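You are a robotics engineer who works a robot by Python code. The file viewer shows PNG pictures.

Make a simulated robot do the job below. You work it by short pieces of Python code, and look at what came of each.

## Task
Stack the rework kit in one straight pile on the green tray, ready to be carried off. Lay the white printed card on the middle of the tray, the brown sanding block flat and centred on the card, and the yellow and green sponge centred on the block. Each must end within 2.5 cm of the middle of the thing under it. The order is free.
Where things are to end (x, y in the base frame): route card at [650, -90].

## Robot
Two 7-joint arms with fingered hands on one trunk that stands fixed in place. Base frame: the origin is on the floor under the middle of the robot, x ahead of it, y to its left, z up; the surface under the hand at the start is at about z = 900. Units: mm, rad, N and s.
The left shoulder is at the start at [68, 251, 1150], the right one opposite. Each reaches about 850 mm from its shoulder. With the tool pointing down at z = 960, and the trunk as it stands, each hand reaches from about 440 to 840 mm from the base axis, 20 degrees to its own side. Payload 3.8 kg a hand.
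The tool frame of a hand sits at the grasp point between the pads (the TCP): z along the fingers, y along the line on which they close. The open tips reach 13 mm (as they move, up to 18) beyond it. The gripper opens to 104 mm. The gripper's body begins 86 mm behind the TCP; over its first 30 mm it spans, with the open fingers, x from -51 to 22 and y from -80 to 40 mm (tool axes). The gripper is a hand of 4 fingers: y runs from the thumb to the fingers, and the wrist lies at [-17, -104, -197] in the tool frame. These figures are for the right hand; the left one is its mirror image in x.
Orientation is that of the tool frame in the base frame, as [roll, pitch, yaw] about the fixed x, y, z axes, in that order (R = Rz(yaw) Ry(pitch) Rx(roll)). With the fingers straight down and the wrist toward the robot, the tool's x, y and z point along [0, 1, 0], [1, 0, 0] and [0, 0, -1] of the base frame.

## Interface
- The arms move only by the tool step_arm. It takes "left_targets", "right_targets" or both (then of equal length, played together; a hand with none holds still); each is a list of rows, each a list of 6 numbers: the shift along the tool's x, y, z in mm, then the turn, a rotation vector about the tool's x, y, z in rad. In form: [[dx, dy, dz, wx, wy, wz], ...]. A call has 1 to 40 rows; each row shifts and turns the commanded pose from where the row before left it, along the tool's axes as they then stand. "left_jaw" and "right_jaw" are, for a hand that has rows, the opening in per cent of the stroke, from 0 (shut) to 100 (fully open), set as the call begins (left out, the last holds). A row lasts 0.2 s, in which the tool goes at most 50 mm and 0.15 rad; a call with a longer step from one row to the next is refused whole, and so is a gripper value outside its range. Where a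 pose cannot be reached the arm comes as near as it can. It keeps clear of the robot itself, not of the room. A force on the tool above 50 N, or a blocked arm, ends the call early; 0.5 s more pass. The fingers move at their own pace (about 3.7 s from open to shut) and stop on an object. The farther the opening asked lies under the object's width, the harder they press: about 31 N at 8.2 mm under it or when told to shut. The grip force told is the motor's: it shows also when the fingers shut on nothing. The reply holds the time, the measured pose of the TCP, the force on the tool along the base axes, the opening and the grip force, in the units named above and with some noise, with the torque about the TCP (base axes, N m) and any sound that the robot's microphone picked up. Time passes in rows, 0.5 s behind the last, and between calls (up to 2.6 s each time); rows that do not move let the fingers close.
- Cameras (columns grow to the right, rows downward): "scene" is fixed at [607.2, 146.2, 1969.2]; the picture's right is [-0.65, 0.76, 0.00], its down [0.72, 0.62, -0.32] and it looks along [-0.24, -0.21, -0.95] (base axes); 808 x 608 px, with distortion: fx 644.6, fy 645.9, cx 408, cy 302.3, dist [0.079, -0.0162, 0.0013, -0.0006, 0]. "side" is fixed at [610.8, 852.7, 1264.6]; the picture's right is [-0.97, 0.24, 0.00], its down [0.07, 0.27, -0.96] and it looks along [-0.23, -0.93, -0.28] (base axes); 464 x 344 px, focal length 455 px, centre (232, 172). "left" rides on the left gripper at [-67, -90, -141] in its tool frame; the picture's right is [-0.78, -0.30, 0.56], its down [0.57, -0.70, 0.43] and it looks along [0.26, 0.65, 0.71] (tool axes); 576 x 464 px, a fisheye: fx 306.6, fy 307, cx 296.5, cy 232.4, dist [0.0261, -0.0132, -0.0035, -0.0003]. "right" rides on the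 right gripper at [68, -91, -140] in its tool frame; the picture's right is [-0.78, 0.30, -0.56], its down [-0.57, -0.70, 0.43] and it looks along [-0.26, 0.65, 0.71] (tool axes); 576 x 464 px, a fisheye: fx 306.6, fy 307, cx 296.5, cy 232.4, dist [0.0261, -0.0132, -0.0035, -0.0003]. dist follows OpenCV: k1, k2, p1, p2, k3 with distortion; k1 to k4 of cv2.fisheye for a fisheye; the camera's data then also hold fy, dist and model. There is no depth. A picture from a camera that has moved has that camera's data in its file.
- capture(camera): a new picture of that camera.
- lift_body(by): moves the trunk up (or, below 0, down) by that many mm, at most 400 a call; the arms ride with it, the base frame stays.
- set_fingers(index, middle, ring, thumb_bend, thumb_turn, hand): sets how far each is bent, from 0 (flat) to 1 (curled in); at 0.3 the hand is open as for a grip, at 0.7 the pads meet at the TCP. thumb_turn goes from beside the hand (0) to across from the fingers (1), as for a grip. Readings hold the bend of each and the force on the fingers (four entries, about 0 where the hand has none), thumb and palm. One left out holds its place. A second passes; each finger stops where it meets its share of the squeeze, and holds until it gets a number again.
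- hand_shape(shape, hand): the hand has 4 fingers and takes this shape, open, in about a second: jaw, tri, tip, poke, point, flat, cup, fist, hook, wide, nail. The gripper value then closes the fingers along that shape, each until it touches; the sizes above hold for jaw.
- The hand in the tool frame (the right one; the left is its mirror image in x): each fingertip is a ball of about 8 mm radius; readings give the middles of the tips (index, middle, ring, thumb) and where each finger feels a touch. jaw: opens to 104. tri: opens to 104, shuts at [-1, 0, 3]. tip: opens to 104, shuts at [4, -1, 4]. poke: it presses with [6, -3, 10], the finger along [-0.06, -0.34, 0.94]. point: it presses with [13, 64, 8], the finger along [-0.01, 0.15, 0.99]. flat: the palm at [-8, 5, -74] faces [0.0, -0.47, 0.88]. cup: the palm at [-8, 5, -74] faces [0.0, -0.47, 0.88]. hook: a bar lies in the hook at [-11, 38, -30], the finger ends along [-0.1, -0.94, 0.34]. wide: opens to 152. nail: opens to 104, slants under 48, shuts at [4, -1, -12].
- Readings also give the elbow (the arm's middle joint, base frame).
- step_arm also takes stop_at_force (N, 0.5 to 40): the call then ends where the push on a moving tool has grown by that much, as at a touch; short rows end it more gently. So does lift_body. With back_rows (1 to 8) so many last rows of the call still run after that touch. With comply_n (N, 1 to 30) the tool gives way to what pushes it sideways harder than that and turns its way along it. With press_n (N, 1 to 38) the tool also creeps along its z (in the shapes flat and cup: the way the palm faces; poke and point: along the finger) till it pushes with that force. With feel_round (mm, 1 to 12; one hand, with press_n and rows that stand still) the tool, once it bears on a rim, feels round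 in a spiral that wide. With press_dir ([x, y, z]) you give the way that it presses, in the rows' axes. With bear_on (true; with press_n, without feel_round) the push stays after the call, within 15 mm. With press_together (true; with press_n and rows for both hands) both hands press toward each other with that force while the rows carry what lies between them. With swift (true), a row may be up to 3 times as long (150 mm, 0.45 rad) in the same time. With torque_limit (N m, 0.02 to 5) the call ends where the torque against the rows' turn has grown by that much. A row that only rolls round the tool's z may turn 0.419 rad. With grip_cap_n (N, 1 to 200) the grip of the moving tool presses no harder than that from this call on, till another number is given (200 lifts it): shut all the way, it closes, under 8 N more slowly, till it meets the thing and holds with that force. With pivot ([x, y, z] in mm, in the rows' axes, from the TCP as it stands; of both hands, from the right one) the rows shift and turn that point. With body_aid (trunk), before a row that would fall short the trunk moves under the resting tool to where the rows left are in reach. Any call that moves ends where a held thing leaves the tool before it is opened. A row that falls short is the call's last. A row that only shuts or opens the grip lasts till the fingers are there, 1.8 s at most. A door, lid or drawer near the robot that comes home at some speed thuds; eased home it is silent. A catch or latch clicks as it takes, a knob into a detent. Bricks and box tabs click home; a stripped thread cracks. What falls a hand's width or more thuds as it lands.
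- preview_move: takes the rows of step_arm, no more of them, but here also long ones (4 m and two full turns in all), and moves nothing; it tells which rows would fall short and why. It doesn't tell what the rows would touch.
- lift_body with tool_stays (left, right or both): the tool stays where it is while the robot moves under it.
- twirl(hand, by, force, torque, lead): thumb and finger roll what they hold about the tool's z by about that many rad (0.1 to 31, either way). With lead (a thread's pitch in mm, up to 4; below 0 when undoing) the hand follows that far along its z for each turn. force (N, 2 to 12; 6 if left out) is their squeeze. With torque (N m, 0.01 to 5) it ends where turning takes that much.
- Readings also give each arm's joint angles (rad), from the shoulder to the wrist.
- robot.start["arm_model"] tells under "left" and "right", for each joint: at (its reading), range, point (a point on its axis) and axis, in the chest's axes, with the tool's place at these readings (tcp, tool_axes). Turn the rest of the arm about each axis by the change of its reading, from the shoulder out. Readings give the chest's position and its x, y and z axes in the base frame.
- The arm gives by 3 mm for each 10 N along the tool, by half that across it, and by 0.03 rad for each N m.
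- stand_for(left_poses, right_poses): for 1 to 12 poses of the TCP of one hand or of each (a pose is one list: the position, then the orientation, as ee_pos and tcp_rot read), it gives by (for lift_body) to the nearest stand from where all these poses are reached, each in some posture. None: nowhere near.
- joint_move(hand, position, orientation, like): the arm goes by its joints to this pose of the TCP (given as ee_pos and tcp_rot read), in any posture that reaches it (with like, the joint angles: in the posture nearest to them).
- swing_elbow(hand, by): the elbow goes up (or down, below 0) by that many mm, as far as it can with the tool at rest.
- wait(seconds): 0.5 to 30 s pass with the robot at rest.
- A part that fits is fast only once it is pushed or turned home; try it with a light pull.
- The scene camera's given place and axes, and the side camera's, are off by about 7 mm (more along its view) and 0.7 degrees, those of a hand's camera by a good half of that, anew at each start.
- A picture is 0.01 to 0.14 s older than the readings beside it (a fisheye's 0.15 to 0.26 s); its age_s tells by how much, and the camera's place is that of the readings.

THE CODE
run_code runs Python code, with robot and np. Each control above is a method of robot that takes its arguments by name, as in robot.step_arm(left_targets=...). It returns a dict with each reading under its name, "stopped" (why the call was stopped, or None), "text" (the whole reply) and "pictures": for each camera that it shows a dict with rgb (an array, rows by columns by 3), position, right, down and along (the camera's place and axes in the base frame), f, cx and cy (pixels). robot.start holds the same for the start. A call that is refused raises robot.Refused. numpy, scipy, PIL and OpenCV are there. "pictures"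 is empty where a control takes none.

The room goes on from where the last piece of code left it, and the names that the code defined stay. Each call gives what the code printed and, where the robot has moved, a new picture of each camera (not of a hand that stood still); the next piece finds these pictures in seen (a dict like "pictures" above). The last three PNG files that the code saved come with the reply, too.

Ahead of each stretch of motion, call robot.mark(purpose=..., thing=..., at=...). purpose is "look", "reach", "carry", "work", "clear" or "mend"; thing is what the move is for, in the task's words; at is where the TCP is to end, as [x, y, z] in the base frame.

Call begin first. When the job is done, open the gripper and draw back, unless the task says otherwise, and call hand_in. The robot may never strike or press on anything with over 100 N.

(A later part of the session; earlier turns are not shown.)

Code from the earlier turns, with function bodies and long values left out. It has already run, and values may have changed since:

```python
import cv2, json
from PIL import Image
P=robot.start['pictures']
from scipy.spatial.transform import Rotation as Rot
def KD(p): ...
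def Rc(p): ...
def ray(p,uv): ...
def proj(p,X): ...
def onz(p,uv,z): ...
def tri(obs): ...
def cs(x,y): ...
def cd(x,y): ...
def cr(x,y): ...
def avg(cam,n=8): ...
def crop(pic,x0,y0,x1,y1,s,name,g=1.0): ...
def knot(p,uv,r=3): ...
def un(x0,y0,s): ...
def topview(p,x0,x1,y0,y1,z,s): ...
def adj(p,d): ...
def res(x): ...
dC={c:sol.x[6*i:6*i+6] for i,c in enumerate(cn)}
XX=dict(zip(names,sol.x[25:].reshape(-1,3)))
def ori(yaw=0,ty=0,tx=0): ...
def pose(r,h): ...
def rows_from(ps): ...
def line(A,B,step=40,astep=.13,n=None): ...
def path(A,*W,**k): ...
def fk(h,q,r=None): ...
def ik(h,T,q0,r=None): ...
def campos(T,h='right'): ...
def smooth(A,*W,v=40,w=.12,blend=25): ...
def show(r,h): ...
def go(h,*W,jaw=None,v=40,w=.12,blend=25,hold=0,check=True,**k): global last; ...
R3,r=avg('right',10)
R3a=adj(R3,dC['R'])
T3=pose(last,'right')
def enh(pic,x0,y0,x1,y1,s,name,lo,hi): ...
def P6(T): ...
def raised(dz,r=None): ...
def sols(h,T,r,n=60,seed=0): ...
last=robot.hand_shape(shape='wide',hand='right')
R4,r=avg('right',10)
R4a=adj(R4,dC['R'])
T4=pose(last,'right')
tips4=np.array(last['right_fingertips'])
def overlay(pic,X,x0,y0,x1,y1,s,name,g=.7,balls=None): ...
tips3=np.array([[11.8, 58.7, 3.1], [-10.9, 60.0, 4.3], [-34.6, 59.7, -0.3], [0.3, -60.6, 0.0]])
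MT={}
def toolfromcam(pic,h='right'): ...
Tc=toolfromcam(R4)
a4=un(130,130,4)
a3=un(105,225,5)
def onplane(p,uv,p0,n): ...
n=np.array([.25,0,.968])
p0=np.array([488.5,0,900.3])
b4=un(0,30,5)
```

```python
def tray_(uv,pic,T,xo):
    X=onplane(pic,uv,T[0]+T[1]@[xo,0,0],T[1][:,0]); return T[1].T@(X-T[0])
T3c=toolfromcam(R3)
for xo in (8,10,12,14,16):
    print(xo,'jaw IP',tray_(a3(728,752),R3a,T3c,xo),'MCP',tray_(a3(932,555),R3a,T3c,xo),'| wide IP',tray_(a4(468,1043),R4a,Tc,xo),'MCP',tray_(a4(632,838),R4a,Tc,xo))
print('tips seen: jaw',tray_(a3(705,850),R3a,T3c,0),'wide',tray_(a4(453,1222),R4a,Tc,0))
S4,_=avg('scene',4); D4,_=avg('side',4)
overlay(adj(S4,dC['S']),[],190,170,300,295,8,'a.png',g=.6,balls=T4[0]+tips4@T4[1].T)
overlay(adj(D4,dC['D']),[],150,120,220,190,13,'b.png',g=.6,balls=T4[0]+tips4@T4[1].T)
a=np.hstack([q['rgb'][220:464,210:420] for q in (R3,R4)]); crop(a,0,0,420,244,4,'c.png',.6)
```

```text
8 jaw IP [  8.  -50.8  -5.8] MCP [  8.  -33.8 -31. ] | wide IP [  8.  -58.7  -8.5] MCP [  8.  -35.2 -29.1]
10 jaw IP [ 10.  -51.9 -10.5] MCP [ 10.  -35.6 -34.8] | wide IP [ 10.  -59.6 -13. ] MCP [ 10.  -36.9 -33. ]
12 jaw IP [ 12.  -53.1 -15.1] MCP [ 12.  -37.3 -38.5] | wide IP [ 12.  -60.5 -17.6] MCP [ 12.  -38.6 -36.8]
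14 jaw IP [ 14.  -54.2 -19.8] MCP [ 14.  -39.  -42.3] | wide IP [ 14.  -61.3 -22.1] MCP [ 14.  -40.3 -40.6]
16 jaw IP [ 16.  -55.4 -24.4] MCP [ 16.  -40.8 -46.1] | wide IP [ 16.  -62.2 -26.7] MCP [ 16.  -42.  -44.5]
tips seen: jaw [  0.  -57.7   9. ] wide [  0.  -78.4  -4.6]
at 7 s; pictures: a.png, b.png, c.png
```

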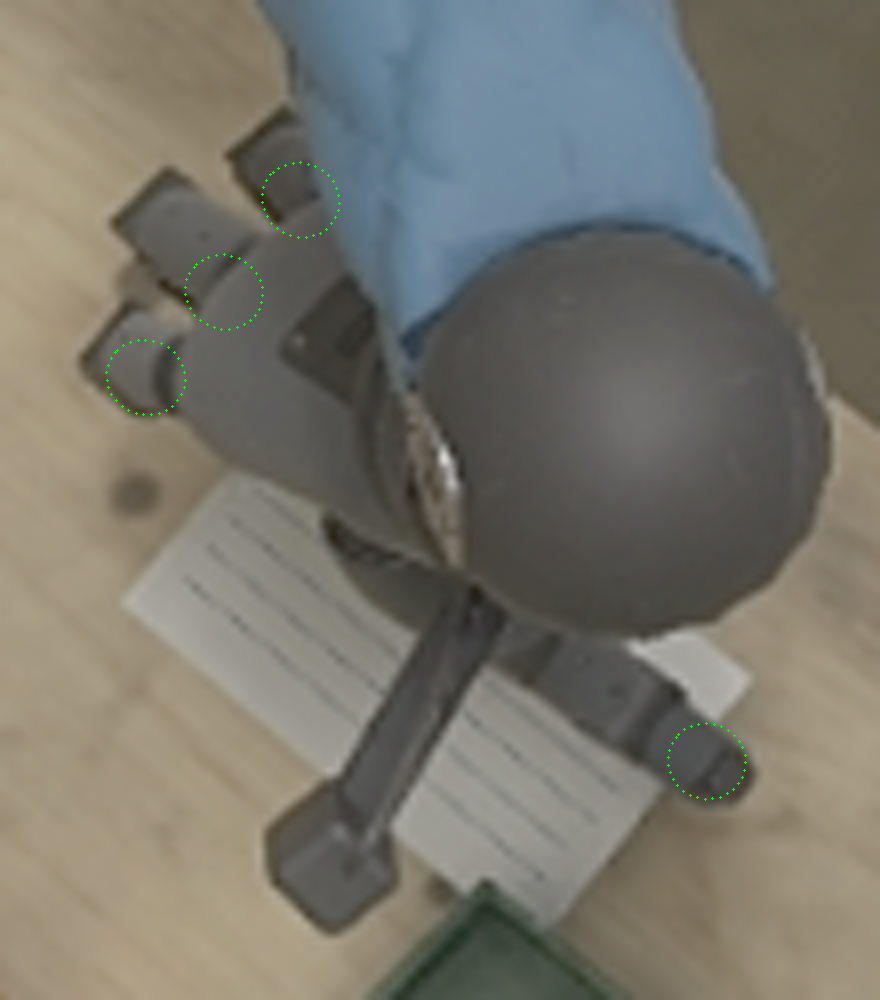

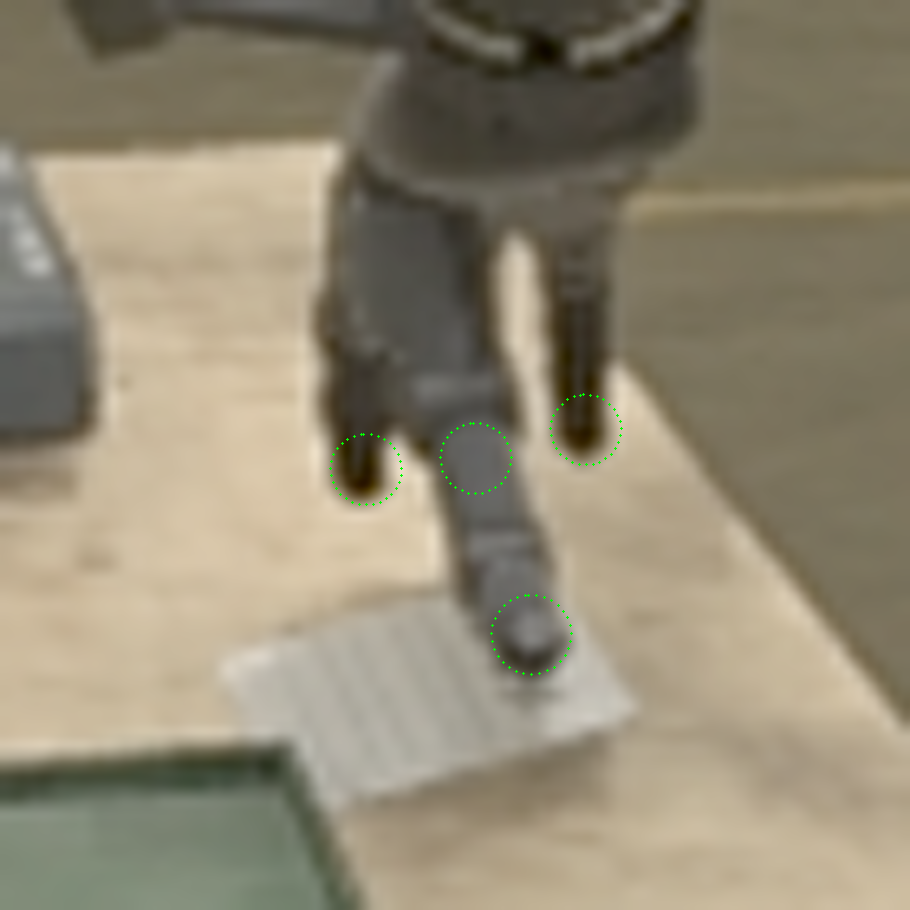

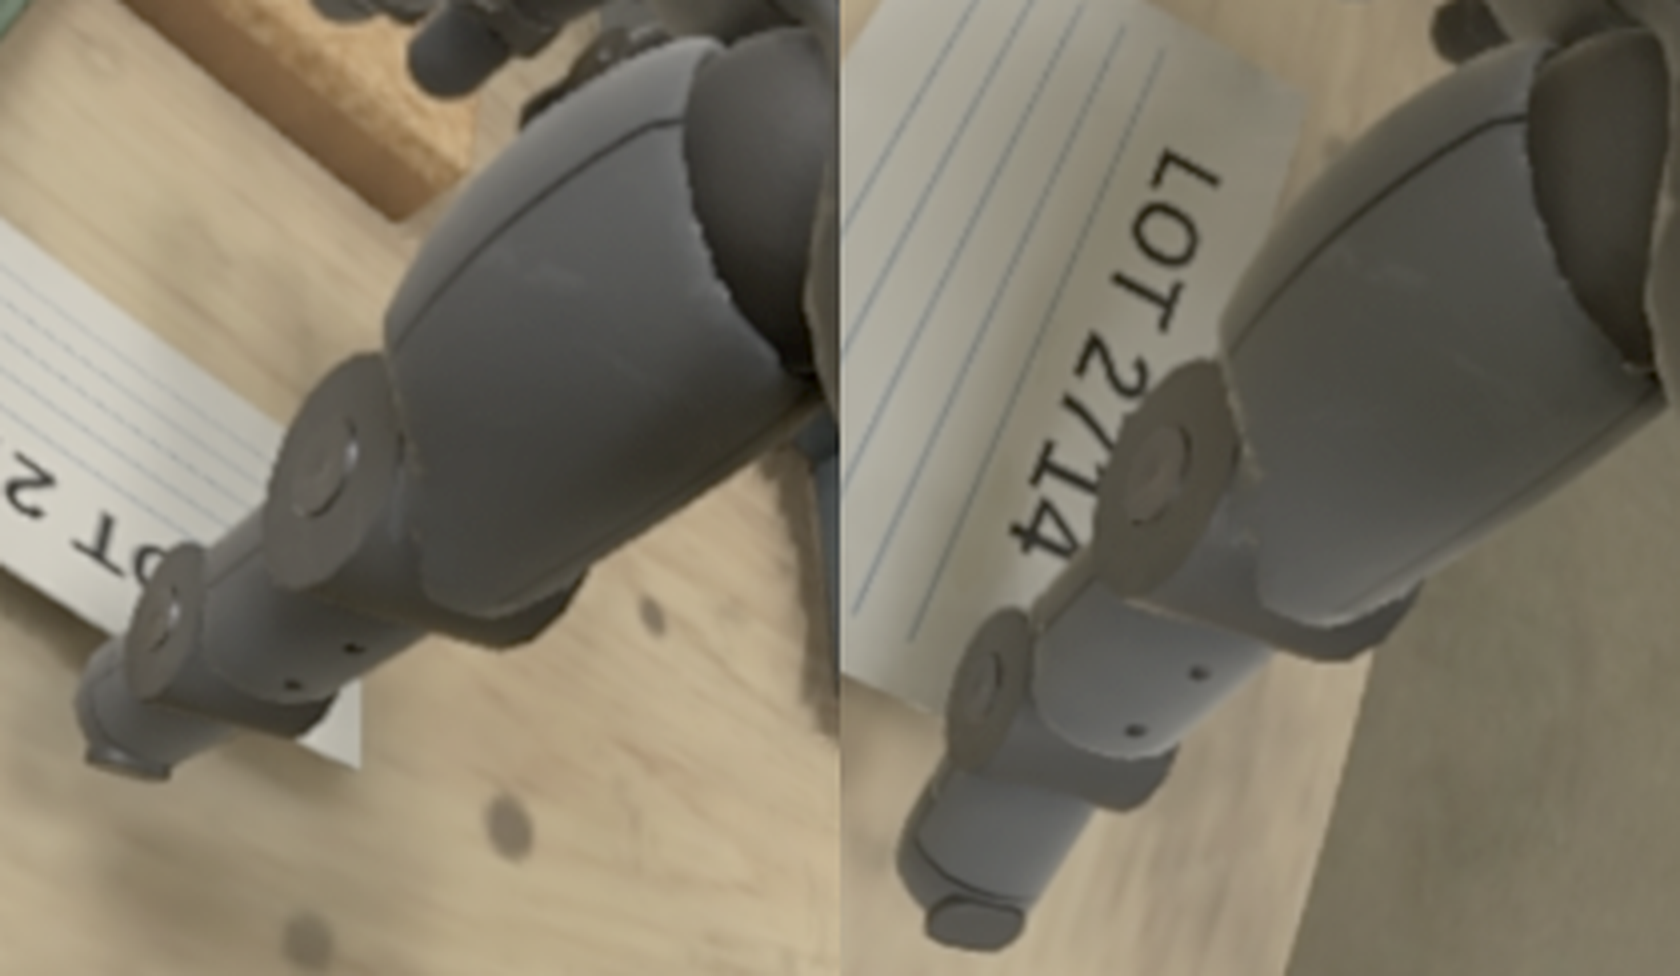

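```python
A=pose(last,'right')
W=[(np.array([425,-362,958.]),ori(-140,-14)),(np.array([408,-355,940.]),ori(-180,-42)),(np.array([412,-355,927.]),ori(-180,-42)),(np.array([438,-355,927.]),ori(-180,-42)),(np.array([435,-355,985.]),ori(-180,-45)),(np.array([645,-76,985.]),ori(-180,-50)),(np.array([645,-76,940.]),ori(-180,-50)),(np.array([600,-76,950.]),ori(-180,-45)),(np.array([590,-230,1000.]),ori(-90,-20)),(np.array([600,-365,960.]),ori(0,0)),(np.array([600,-365,918.]),ori(0,0)),(np.array([650,-85,925.]),ori(0,0))]
q=np.array(last['right_joint angles']); a=A
for T in W:
    for X in line(a,T,step=15,astep=.05): q,e=ik('right',X,q)
    a=T; print('   ',q.round(2).tolist(),round(e,1),'elbow',fk('right',q)[2][3],'wrist',fk('right',q)[2][5],'cam',campos(T))
rows=rows_from(path(A,*W,step=70,astep=.25)); print(len(rows))
print(robot.preview_move(right_targets=rows)['text'])
```

```text
[1.92, 1.03, -1.79, 2.03, -1.49, 1.98, 0.34] 0.0 elbow [ 255.5 -512.7 1184.8] wrist [ 444.7 -281.9 1165.4] cam [ 501.2 -355.6 1121.3]
    [1.86, 1.38, -1.73, 2.33, -1.61, 1.5, 0.95] 0.0 elbow [ 156.3 -562.4 1159.9] wrist [ 354.2 -338.1 1156. ] cam [ 381.9 -423.  1104.9]
    [1.84, 1.37, -1.75, 2.32, -1.65, 1.47, 0.95] 0.0 elbow [ 159.8 -561.5 1157.4] wrist [ 358.2 -338.1 1143. ] cam [ 385.9 -423.  1091.9]
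    [1.83, 1.31, -1.74, 2.23, -1.64, 1.46, 0.92] 0.0 elbow [ 179.  -555.1 1159.7] wrist [ 384.2 -338.1 1143. ] cam [ 411.9 -423.  1091.9]
    [1.94, 1.34, -1.66, 2.26, -1.55, 1.56, 0.92] 0.0 elbow [ 168.8 -558.  1171.9] wrist [ 369.9 -338.1 1197.9] cam [ 400.4 -423.  1148.3]
    [1.84, 0.25, -1.66, 1.29, -1.62, 1.44, 1.05] 0.0 elbow [ 385.2 -300.7 1191.4] wrist [ 561.6  -59.1 1191.4] cam [ 596.2 -144.  1144.7]
    [1.77, 0.25, -1.7, 1.3, -1.68, 1.37, 1.07] 0.0 elbow [ 387.3 -301.1 1168.9] wrist [ 561.6  -59.1 1146.4] cam [ 596.2 -144.  1099.7]
    [1.8, 0.3, -1.67, 1.44, -1.6, 1.45, 1.15] 0.0 elbow [ 383.8 -316.8 1177.7] wrist [ 534.9  -59.1 1162.9] cam [ 565.4 -144.  1113.3]
    [2.06, 0.47, -1.98, 1.68, -1.82, 1.78, -0.33] 0.0 elbow [ 352.3 -372.5 1246. ] wrist [ 507.  -125.5 1178.9] cam [ 606.  -139.  1154.8]
    [2.17, 1.05, -2.19, 1.73, -1.83, 0.84, -2.33] 0.0 elbow [ 236.8 -519.  1217.3] wrist [ 495.5 -381.8 1156.6] cam [ 509. -297. 1100.]
    [2.09, 1.04, -2.21, 1.73, -1.93, 0.76, -2.26] 0.0 elbow [ 244.2 -517.3 1203.6] wrist [ 495.5 -381.8 1114.6] cam [ 509. -297. 1058.]
    [1.95, 0.33, -2.04, 1.46, -1.95, 0.97, -1.79] 0.0 elbow [ 375.3 -329.2 1215.1] wrist [ 545.5 -101.8 1121.6] cam [ 559.  -17. 1065.]
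38
every row is in reach
right fingertips at the last pose, as now bent (base frame): [[725.0, -71.0, 934.0], [726.0, -96.0, 933.0], [726.0, -122.0, 937.0], [569.0, -85.0, 936.0]]
at 7 s; pictures: scene, side
```

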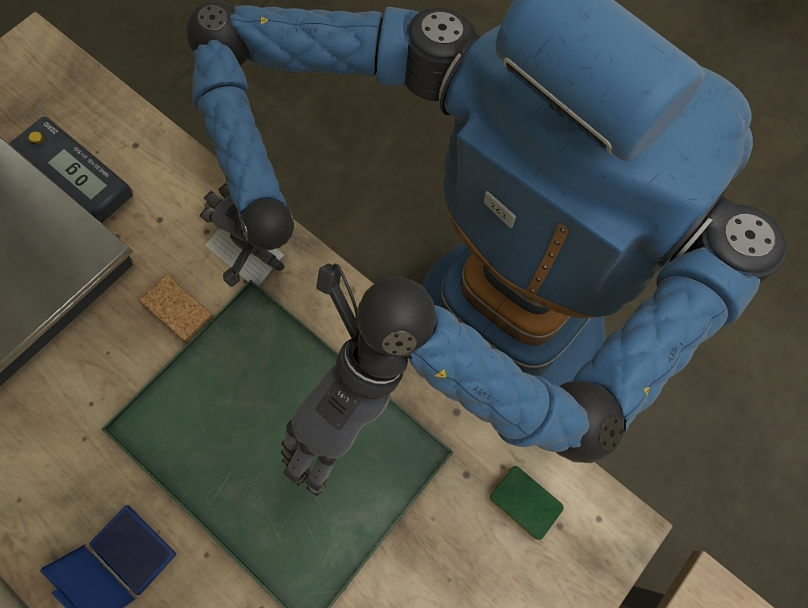

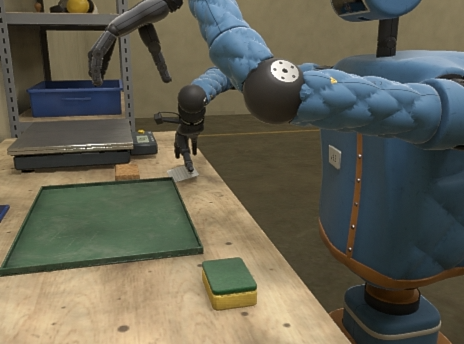

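```python
W=[(np.array([425,-362,958.]),ori(-140,-14)),(np.array([409,-355,940.]),ori(-180,-42))]
ps=smooth(A,*W,w=.085,blend=100); print(len(ps))
def clear(c):
    x=np.clip(c[0],414,488); y=np.clip(c[1],-433,-305); z=900+(488-x)*.258
    return min(np.linalg.norm(c-[x,y,z])-9,c[2]-909)
worst=99
for sp in (26,45):
    m=[]
    for i,(p,R) in enumerate(ps):
        y=max(19,78-sp/2*.2*i); z=np.interp(y,[19,40,60,78],[6,7,4,-8])
        m.append(min(clear(p+R@t) for t in ([12,y,z],[-11,y,z],[-35,y,z-4],[0,-y,z-2])))
    print(sp,np.round(m)); worst=min(worst,min(m))
if worst>6:
    robot.mark(purpose='reach',thing='white printed card',at=[409,-355,940])
    go('right',*W,jaw=16,w=.085,blend=100)
```

```text
24
26 [18. 15. 12. 10. 10. 12. 11. 10. 12. 14. 15. 16. 17. 16. 15. 14. 13. 11.
 10. 10.  9.  8.  7.  7.]
45 [18. 13.  9.  6.  5.  7. 10. 11. 12. 13. 15. 16. 16. 16. 15. 14. 12. 10.
  8.  7.  6.  6.  6.  7.]
at 7 s; pictures: none, as the robot has not moved
```

```python
W=[(np.array([430,-366,958.]),ori(-112,-2)),(np.array([412,-360,962.]),ori(-150,-22)),(np.array([405,-355,940.]),ori(-180,-42))]
ps=smooth(A,*W,w=.085,blend=70); print(len(ps))
worst=99
for sp in (26,45):
    m=[]
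    for i,(p,R) in enumerate(ps):
        y=max(19,78-sp/2*.2*i); z=np.interp(y,[19,40,60,78],[6,7,4,-8])
        m.append(min(clear(p+R@t) for t in ([12,y,z],[-11,y,z],[-35,y,z-4],[0,-y,z-2])))
    print(sp,np.round(m)); worst=min(worst,min(m))
if worst>8:
    robot.mark(purpose='reach',thing='white printed card',at=[405,-355,940])
    go('right',*W,jaw=16,w=.085,blend=70,hold=1)
```

```text
24
26 [18. 16. 16. 18. 22. 25. 24. 23. 24. 24. 24. 25. 26. 26. 26. 25. 23. 21.
 19. 17. 15. 13. 11. 10.]
45 [18. 14. 13. 14. 17. 21. 23. 23. 22. 22. 22. 23. 24. 24. 24. 23. 21. 18.
 16. 14. 12. 11. 10. 10.]
stopped None t 12.2
  ee_pos [404.1, -355.7, 940.2]
  tcp_rot [-2.408, 0.003, -1.566]
  ft_force [0.6, 0.5, 0.4]
  opening 23.7
  finger_force 0.0
  bend [0.61, 0.61, 0.6, 0.61, 1.0]
  finger forces [0.1, 0.0, 0.0, 0.0, 0.0, 0.0]
  fingertips [[9.2, 20.2, 5.1], [-10.9, 19.5, 4.1], [-31.3, 20.3, 0.6], [-0.1, -20.1, 3.6]]
  joint angles [2.15, 1.393, -2.023, 2.358, -1.592, 1.457, 0.948]
  tips base [[392.6, -364.9, 922.9], [392.3, -344.8, 924.1], [389.3, -324.4, 926.3], [421.4, -355.5, 951.0]] chest [51.7, -1.6, 1151.6]
at 12 s; pictures: scene, right, side
```

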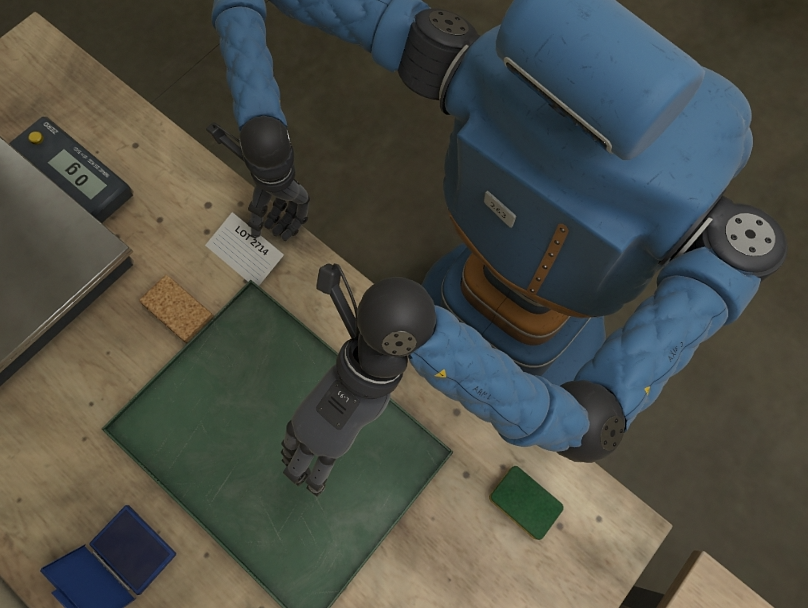

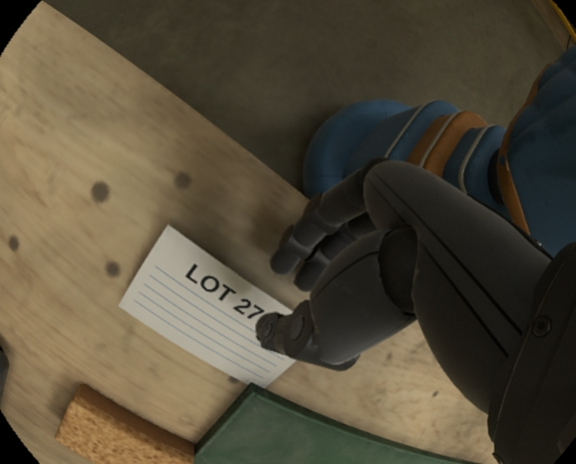

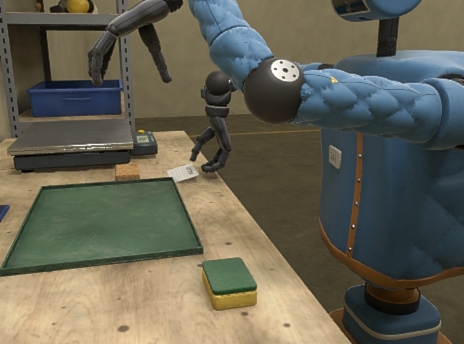

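```python
def tipsb(h='right'):
    p,R=pose(last,h); return p+np.array(last[h+'_fingertips'])@R.T
D5,_=avg('side',4); R5,_=avg('right',6)
overlay(adj(D5,dC['D']),[XX['cNR'],XX['cNL']],160,125,240,195,13,'a.png',g=.55,balls=tipsb())
overlay(adj(R5,dC['R']),[XX['cNR'],XX['cNL'],XX['k6'],XX['k7']],100,150,400,400,4,'b.png',g=.55,balls=tipsb())
print(toolfromcam(R5)[0])
```

```text
[ 404.7 -355.1  940.3]
at 12 s; pictures: a.png, b.png
```

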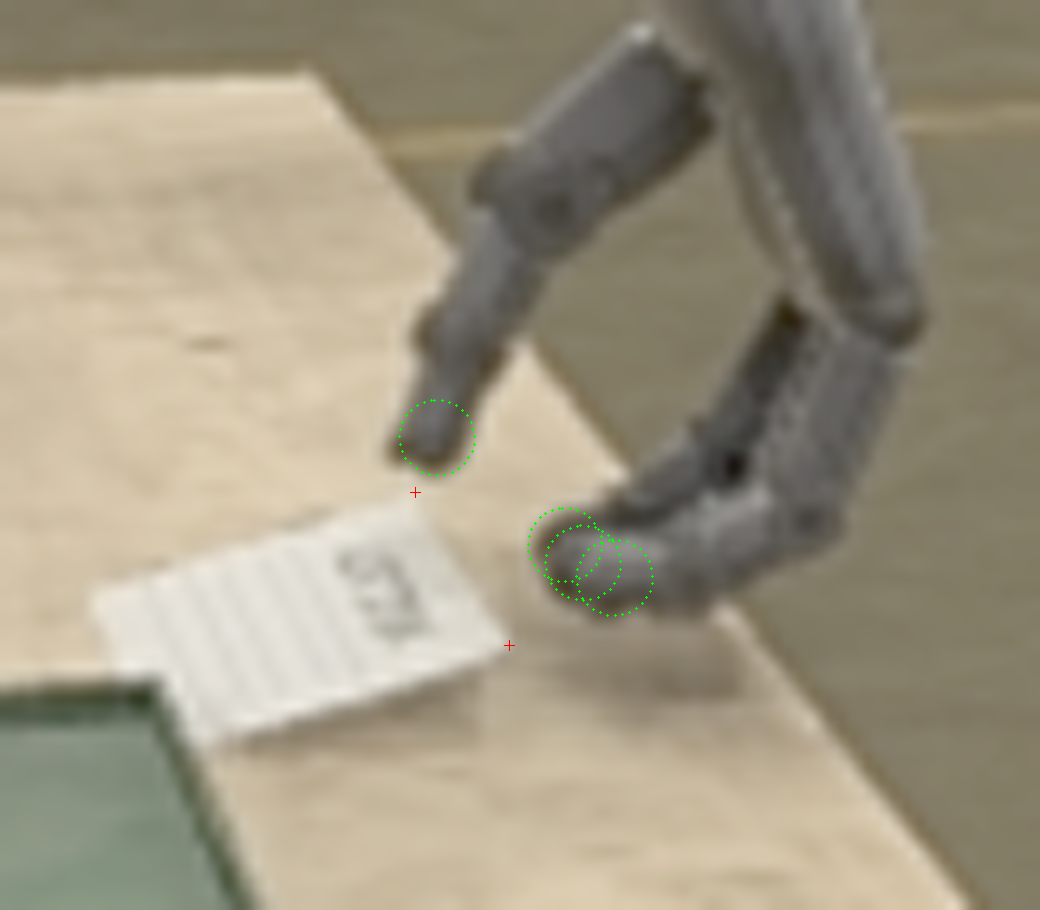

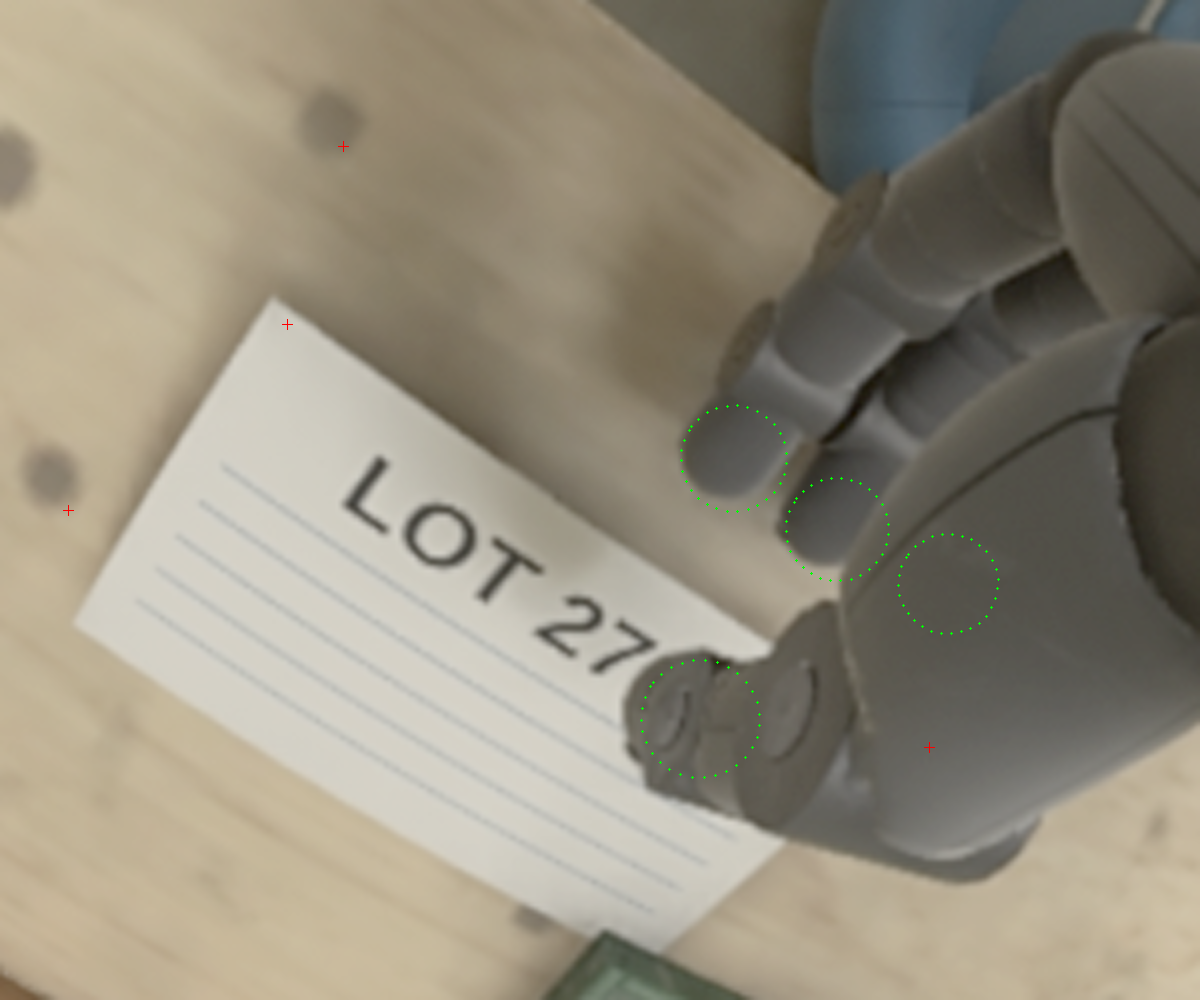

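```python
RK=ori(-180,-40,-3.5)
tl=np.array(last['right_fingertips']); off=(tl@RK.T); print(off)
o=off[:2].mean(0)
A=pose(last,'right')
p1=np.array([399-o[0],-355,912.5-o[2]]); p2=np.array([400-o[0],-355,906.5-o[2]])
ps=[A]+line(A,(p1,RK),n=3)+line((p1,RK),(p2,RK),n=6)
robot.mark(purpose='reach',thing='white printed card',at=[float(426-o[0]),-355,float(909.5-o[2])])
last=robot.step_arm(right_targets=rows_from(ps),stop_at_force=2.5); show(last,'right'); print(last['text'])
```

```text
[[-12.2 -10.2 -16.3]
 [-12.3   9.9 -16.3]
 [-15.2  30.4 -15.4]
 [ 17.7   0.7  10.1]]
stopped stopped in row 8 (right hand): the force on the tool changed by as much as was asked; the commanded pose now lies on the row's line, as far along as the tool got t 14.3
  ee_pos [410.5, -356.2, 927.2]
  tcp_rot [-2.446, -0.064, -1.571]
  ft_force [-0.2, 0.4, 0.9]
  opening 23.1
  finger_force 0.0
  bend [0.61, 0.61, 0.6, 0.61, 1.0]
  finger forces [0.0, 1.3, 0.0, 0.0, 0.0, 0.0]
  fingertips [[9.2, 20.2, 5.1], [-10.9, 19.5, 4.1], [-31.3, 20.3, 0.6], [-0.1, -20.1, 3.6]]
  joint angles [2.11, 1.304, -2.042, 2.321, -1.623, 1.471, 0.998]
  tips base [[398.3, -366.5, 911.0], [398.2, -346.3, 910.9], [395.3, -325.8, 911.8], [428.2, -355.5, 937.3]] chest [51.8, -1.4, 1151.6]
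clock: 14.3
left_ee_pos: [584.9, 9.2, 1197.2]
left_tcp_rot: [-3.14, -0.002, 1.575]
left_ft_force: [-0.3, -0.1, 0.4]
left_ft_torque: [0.0, 0.01, 0.01]
left_opening: 103.7
left_finger_force: 0.1
left_shape: jaw
left_bend: [0.3, 0.3, 0.3, 0.3, 0.98]
left_finger forces: [0.1, 0.0, 0.1, 0.0, 0.1, 0.0]
left_fingertips: [[-12.9, 59.2, 3.3], [11.3, 60.3, 4.6], [35.3, 59.8, -0.6], [0.4, -60.1, 0.3]]
left_joint angles: [1.775, -0.002, -0.799, 1.316, 0.731, -2.019, 0.878]
left_elbow: [388.5, 228.7, 1193.5]
right_ee_pos: [410.5, -356.2, 927.2]
right_tcp_rot: [-2.446, -0.064, -1.571]
right_ft_force: [-0.2, 0.4, 0.9]
right_ft_torque: [0.01, 0.05, 0.0]
right_opening: 23.1
right_finger_force: 0.0
right_shape: wide
right_bend: [0.61, 0.61, 0.6, 0.61, 1.0]
right_finger forces: [0.0, 1.3, 0.0, 0.0, 0.0, 0.0]
right_fingertips: [[9.2, 20.2, 5.1], [-10.9, 19.5, 4.1], [-31.3, 20.3, 0.6], [-0.1, -20.1, 3.6]]
right_touch: [-, [-11.4, 38.7, 0.8], -, -]
right_joint angles: [2.11, 1.304, -2.042, 2.321, -1.623, 1.471, 0.998]
right_elbow: [176.1, -556.1, 1179.7]
right joints allow a turn about the tool's z of: [2.618, -1.047]
trunk travel left (down, up): [-302.0, 454.0]
chest position: [51.8, -1.4, 1151.6]
chest axes: [[0.9914, 0.0002, -0.1307], [0.0, 1.0, 0.0012], [0.1307, -0.0012, 0.9914]]
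stopped in row 8 (right hand): the force on the tool changed by as much as was asked; the commanded pose now lies on the row's line, as far along as the tool got
at 14 s; pictures: scene, right, side
```

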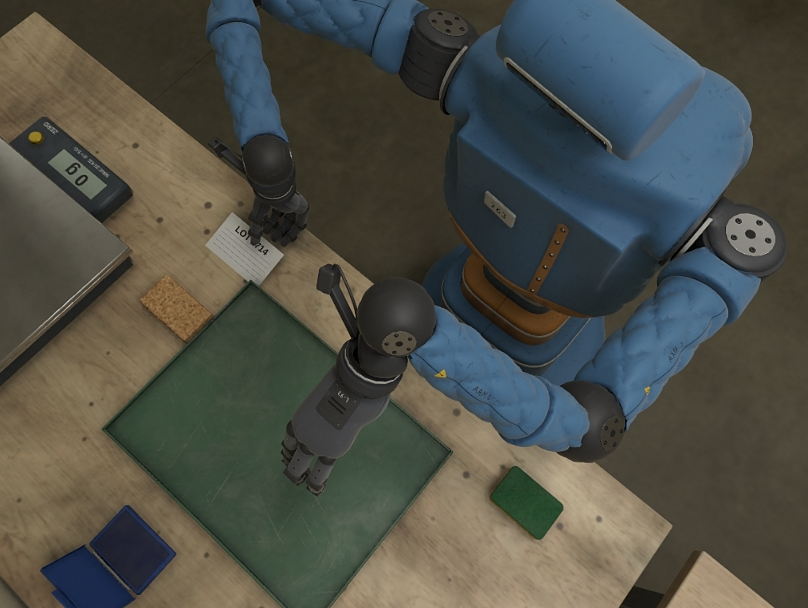

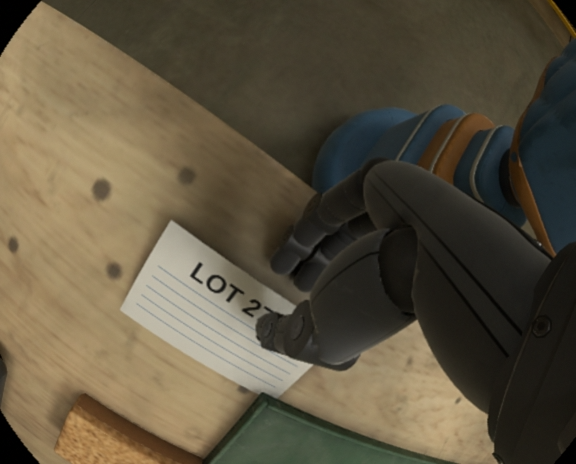

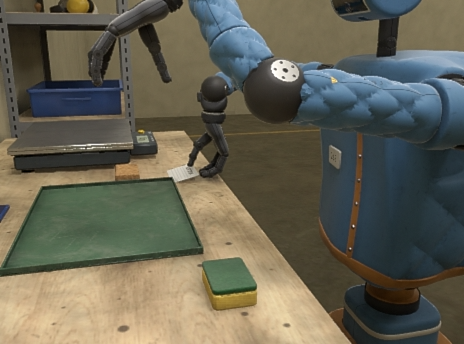

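```python
A=pose(last,'right'); dip=np.array([-11.4,38.7,0.8]); zt=(A[0]+A[1]@dip)[2]; print(zt)
RK=ori(-180,-36.5,-3.5); o=(tl@RK.T)[:2].mean(0); z=zt+0.2-(RK@dip)[2]
p1=np.array([403-o[0],-356,z]); p2=np.array([425-o[0],-356,z]); print(p2,p2+tl@RK.T)
ps=[A]+line(A,(p1,RK),n=2)+line((p1,RK),(p2,RK),n=5)
last=robot.step_arm(right_targets=rows_from(ps),stop_at_force=5); show(last,'right'); print(last.get('right_touch'))
D6,_=avg('side',3); R6,_=avg('right',4)
overlay(adj(D6,dC['D']),[XX['cNR'],XX['cNL']],160,125,240,195,13,'a.png',g=.55,balls=tipsb())
overlay(adj(R6,dC['R']),[XX['cNR'],XX['cNL'],XX['k6'],XX['k7']],100,120,400,400,3,'b.png',g=.55,balls=tipsb())
```

```text
901.1082622131318
[ 438.2 -356.   925.6] [[ 425.  -366.2  910.1]
 [ 425.  -346.   910.1]
 [ 422.3 -325.5  911.2]
 [ 456.5 -355.3  934.7]]
stopped None t 16.2
  ee_pos [437.8, -353.8, 924.7]
  tcp_rot [-2.502, -0.062, -1.569]
  ft_force [-1.0, -0.1, 2.4]
  opening 23.0
  finger_force 0.1
  bend [0.6, 0.61, 0.6, 0.61, 1.0]
  finger forces [0.2, 1.7, 0.0, 0.0, 0.0, 0.0]
  fingertips [[9.2, 20.2, 5.1], [-10.8, 18.9, 4.2], [-31.3, 20.3, 0.6], [-0.1, -20.1, 3.6]]
  joint angles [2.079, 1.204, -2.023, 2.175, -1.548, 1.471, 0.939]
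  tips base [[424.7, -364.0, 909.2], [425.1, -344.0, 909.4], [421.8, -323.4, 910.2], [456.1, -353.1, 933.8]] chest [51.9, -1.4, 1151.6]
[None, [-12.0, 37.9, 2.1], None, None]
at 16 s; pictures: scene, right, side, a.png, b.png
```

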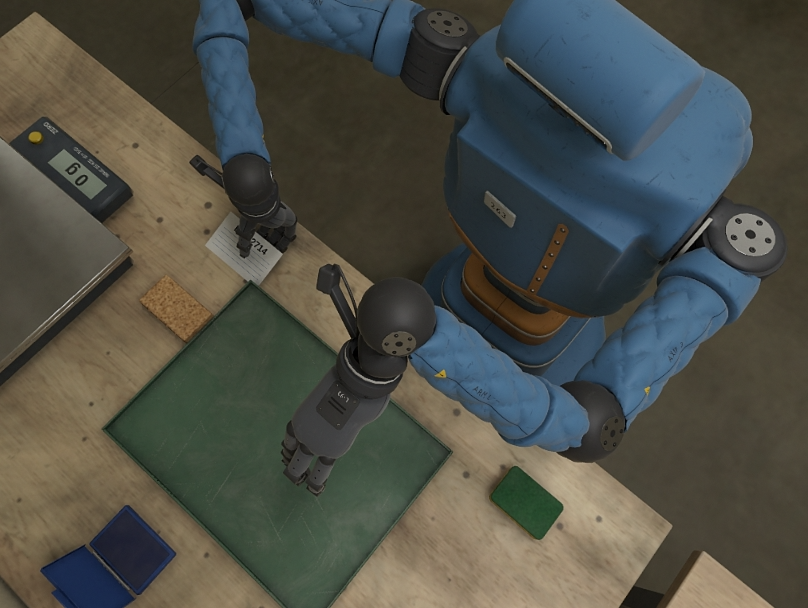

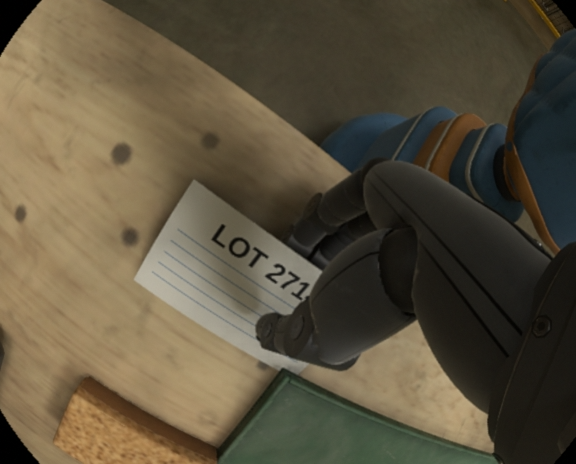

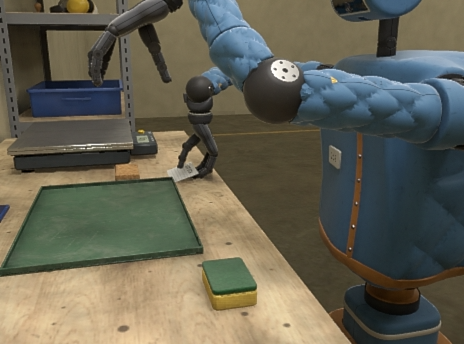

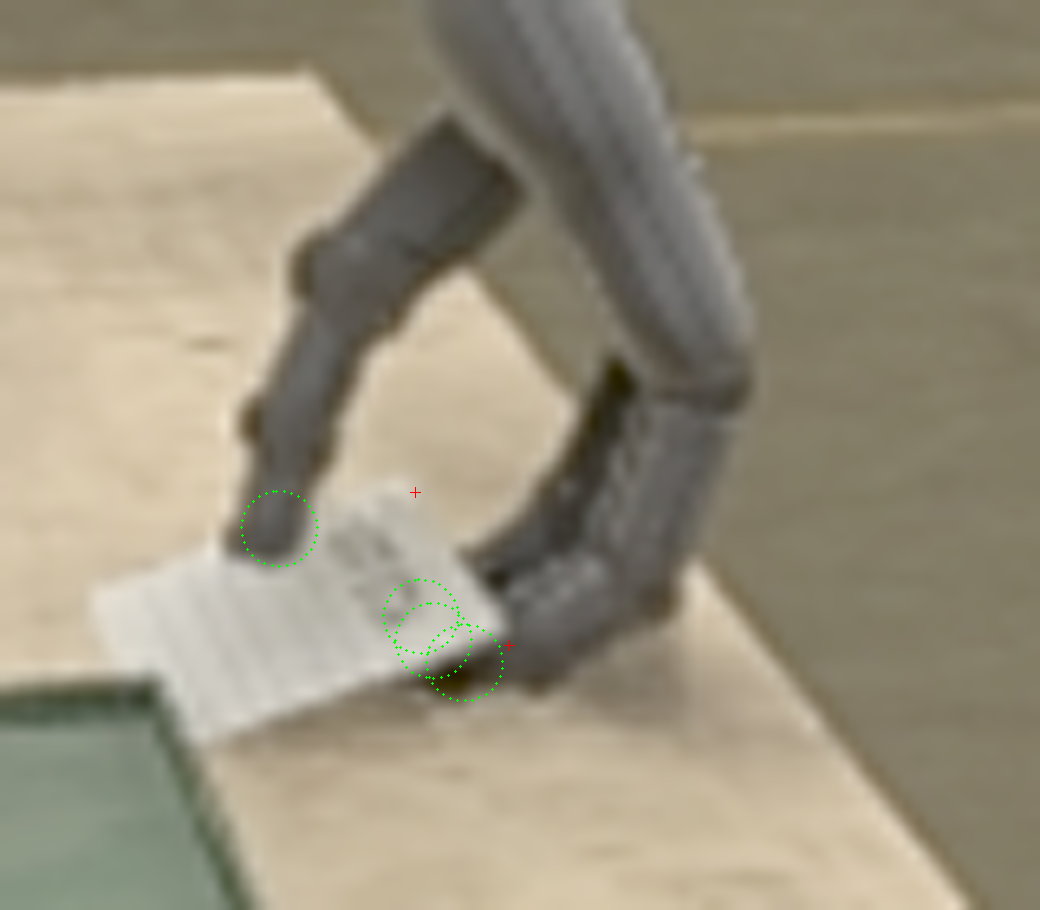

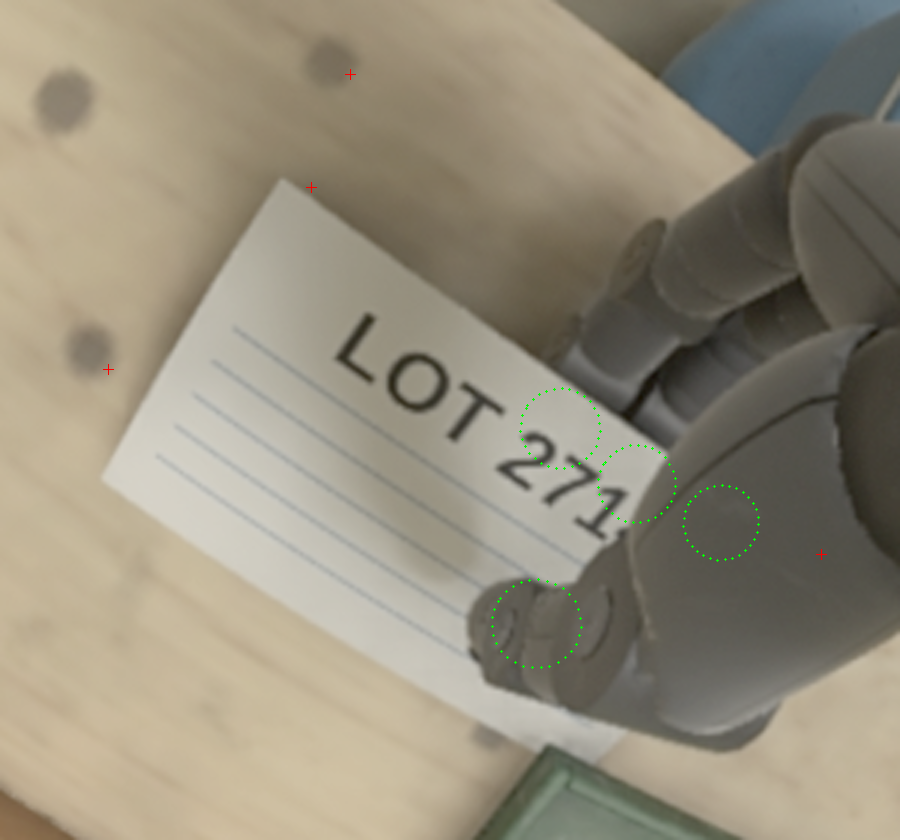

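```python
robot.mark(purpose='reach',thing='white printed card',at=[438,-354,937])
A=pose(last,'right'); RK=ori(-180,-48,0)
ps=[A]+line(A,(np.array([438,-354,937.]),RK),n=4)
last=robot.step_arm(right_targets=rows_from(ps)+[[0]*6]*5,right_jaw=0,grip_cap_n=6); show(last,'right'); print(last.get('right_touch'))
D6,_=avg('side',3); R6,_=avg('right',4)
overlay(adj(D6,dC['D']),[XX['cFR']],160,125,240,195,13,'a.png',g=.55,balls=tipsb())
overlay(adj(R6,dC['R']),[XX['k6'],XX['k7']],100,120,400,400,3,'b.png',g=.55,balls=tipsb())
```

```text
stopped None t 18.1
  ee_pos [439.3, -355.1, 937.4]
  tcp_rot [-2.306, 0.0, -1.574]
  ft_force [-0.5, -1.0, -0.3]
  opening 0.1
  finger_force 6.0
  bend [0.7, 0.7, 0.7, 0.7, 1.0]
  finger forces [2.9, 2.6, 1.3, 0.0, 7.0, 0.0]
  fingertips [[7.4, 7.8, 3.5], [-11.3, 5.6, 4.0], [-29.9, 6.5, -0.2], [0.0, -8.7, 2.6]]
  joint angles [2.086, 1.351, -1.998, 2.318, -1.707, 1.368, 0.974]
  tips base [[436.6, -362.5, 929.3], [438.5, -343.8, 930.6], [434.9, -325.2, 932.7], [447.1, -355.1, 942.1]] chest [51.7, -1.4, 1151.6]
[[7.7, 1.9, 2.5], [-11.9, 0.2, 3.0], [-30.2, 0.0, -0.4], [-0.7, -2.2, 4.4]]
at 18 s; pictures: scene, right, side, a.png, b.png
```

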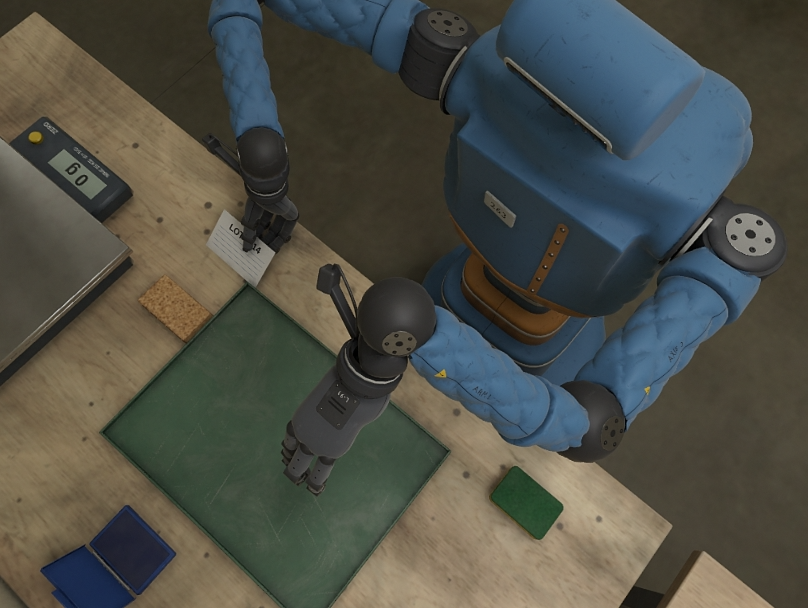

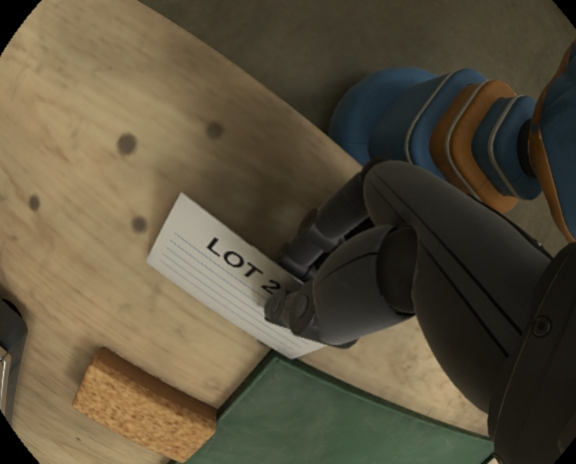

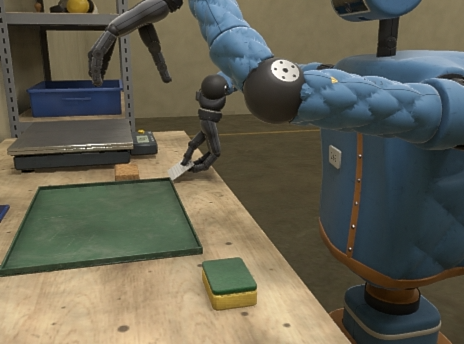

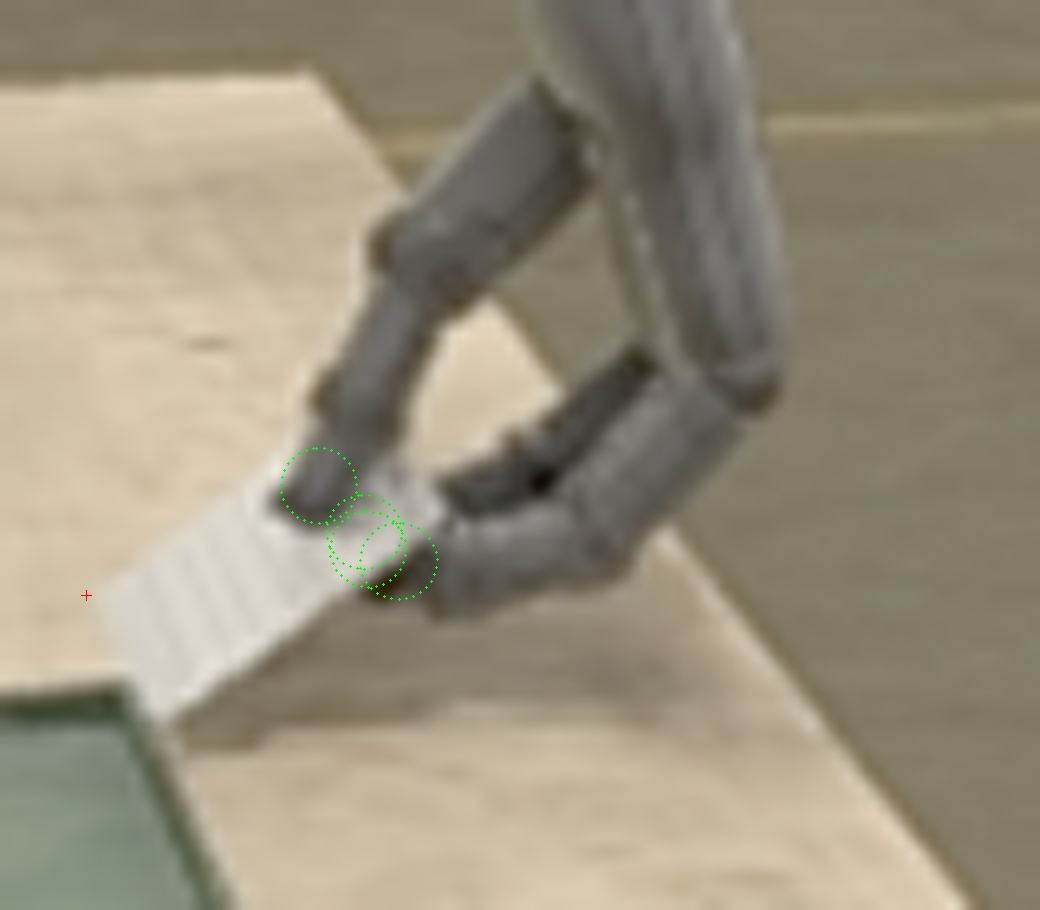

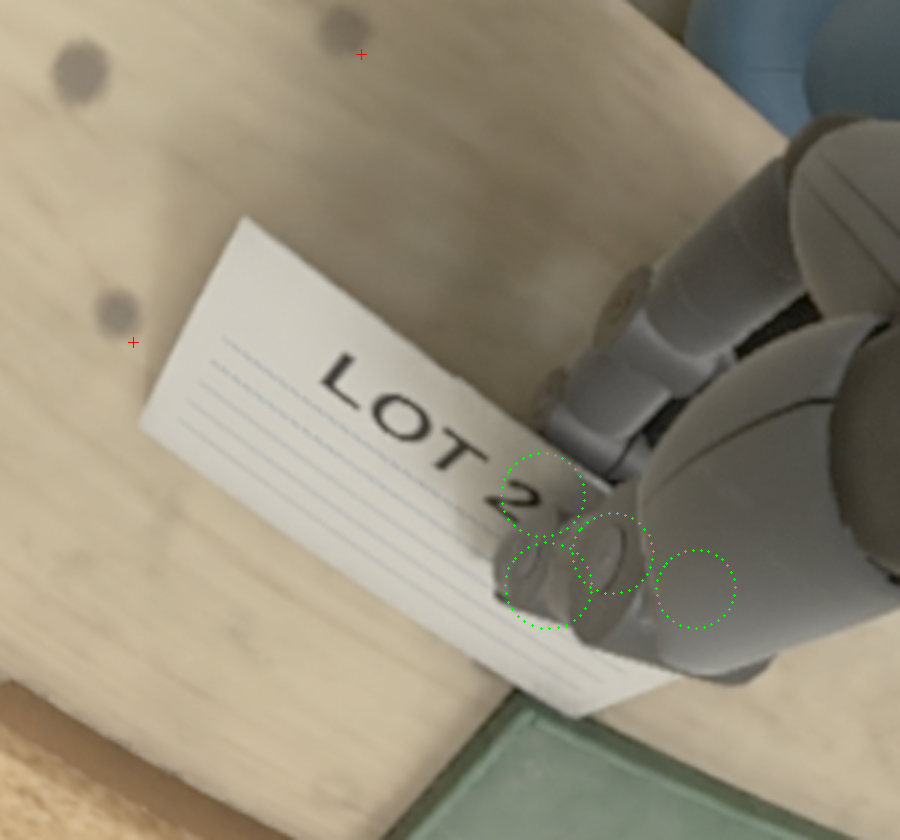

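```python
S6,_=avg('scene',4); S6a=adj(S6,dC['S']); L6,_=avg('left',4); L6a=adj(L6,dC['L']); D6a=adj(D6,dC['D']); R6a=adj(R6,dC['R'])
overlay(S6a,[XX[k] for k in ['cFR','tNR','bNR','bFR','bFL','bNL']],120,190,320,360,5,'a.png')
Image.fromarray(np.vstack([topview(q,440,860,-460,180,913,1.6) for q in (S6a,L6a)])).save('b.png')
overlay(R6a,[],240,310,340,390,10,'c.png')
```

```text
at 18 s; pictures: a.png, b.png, c.png
```

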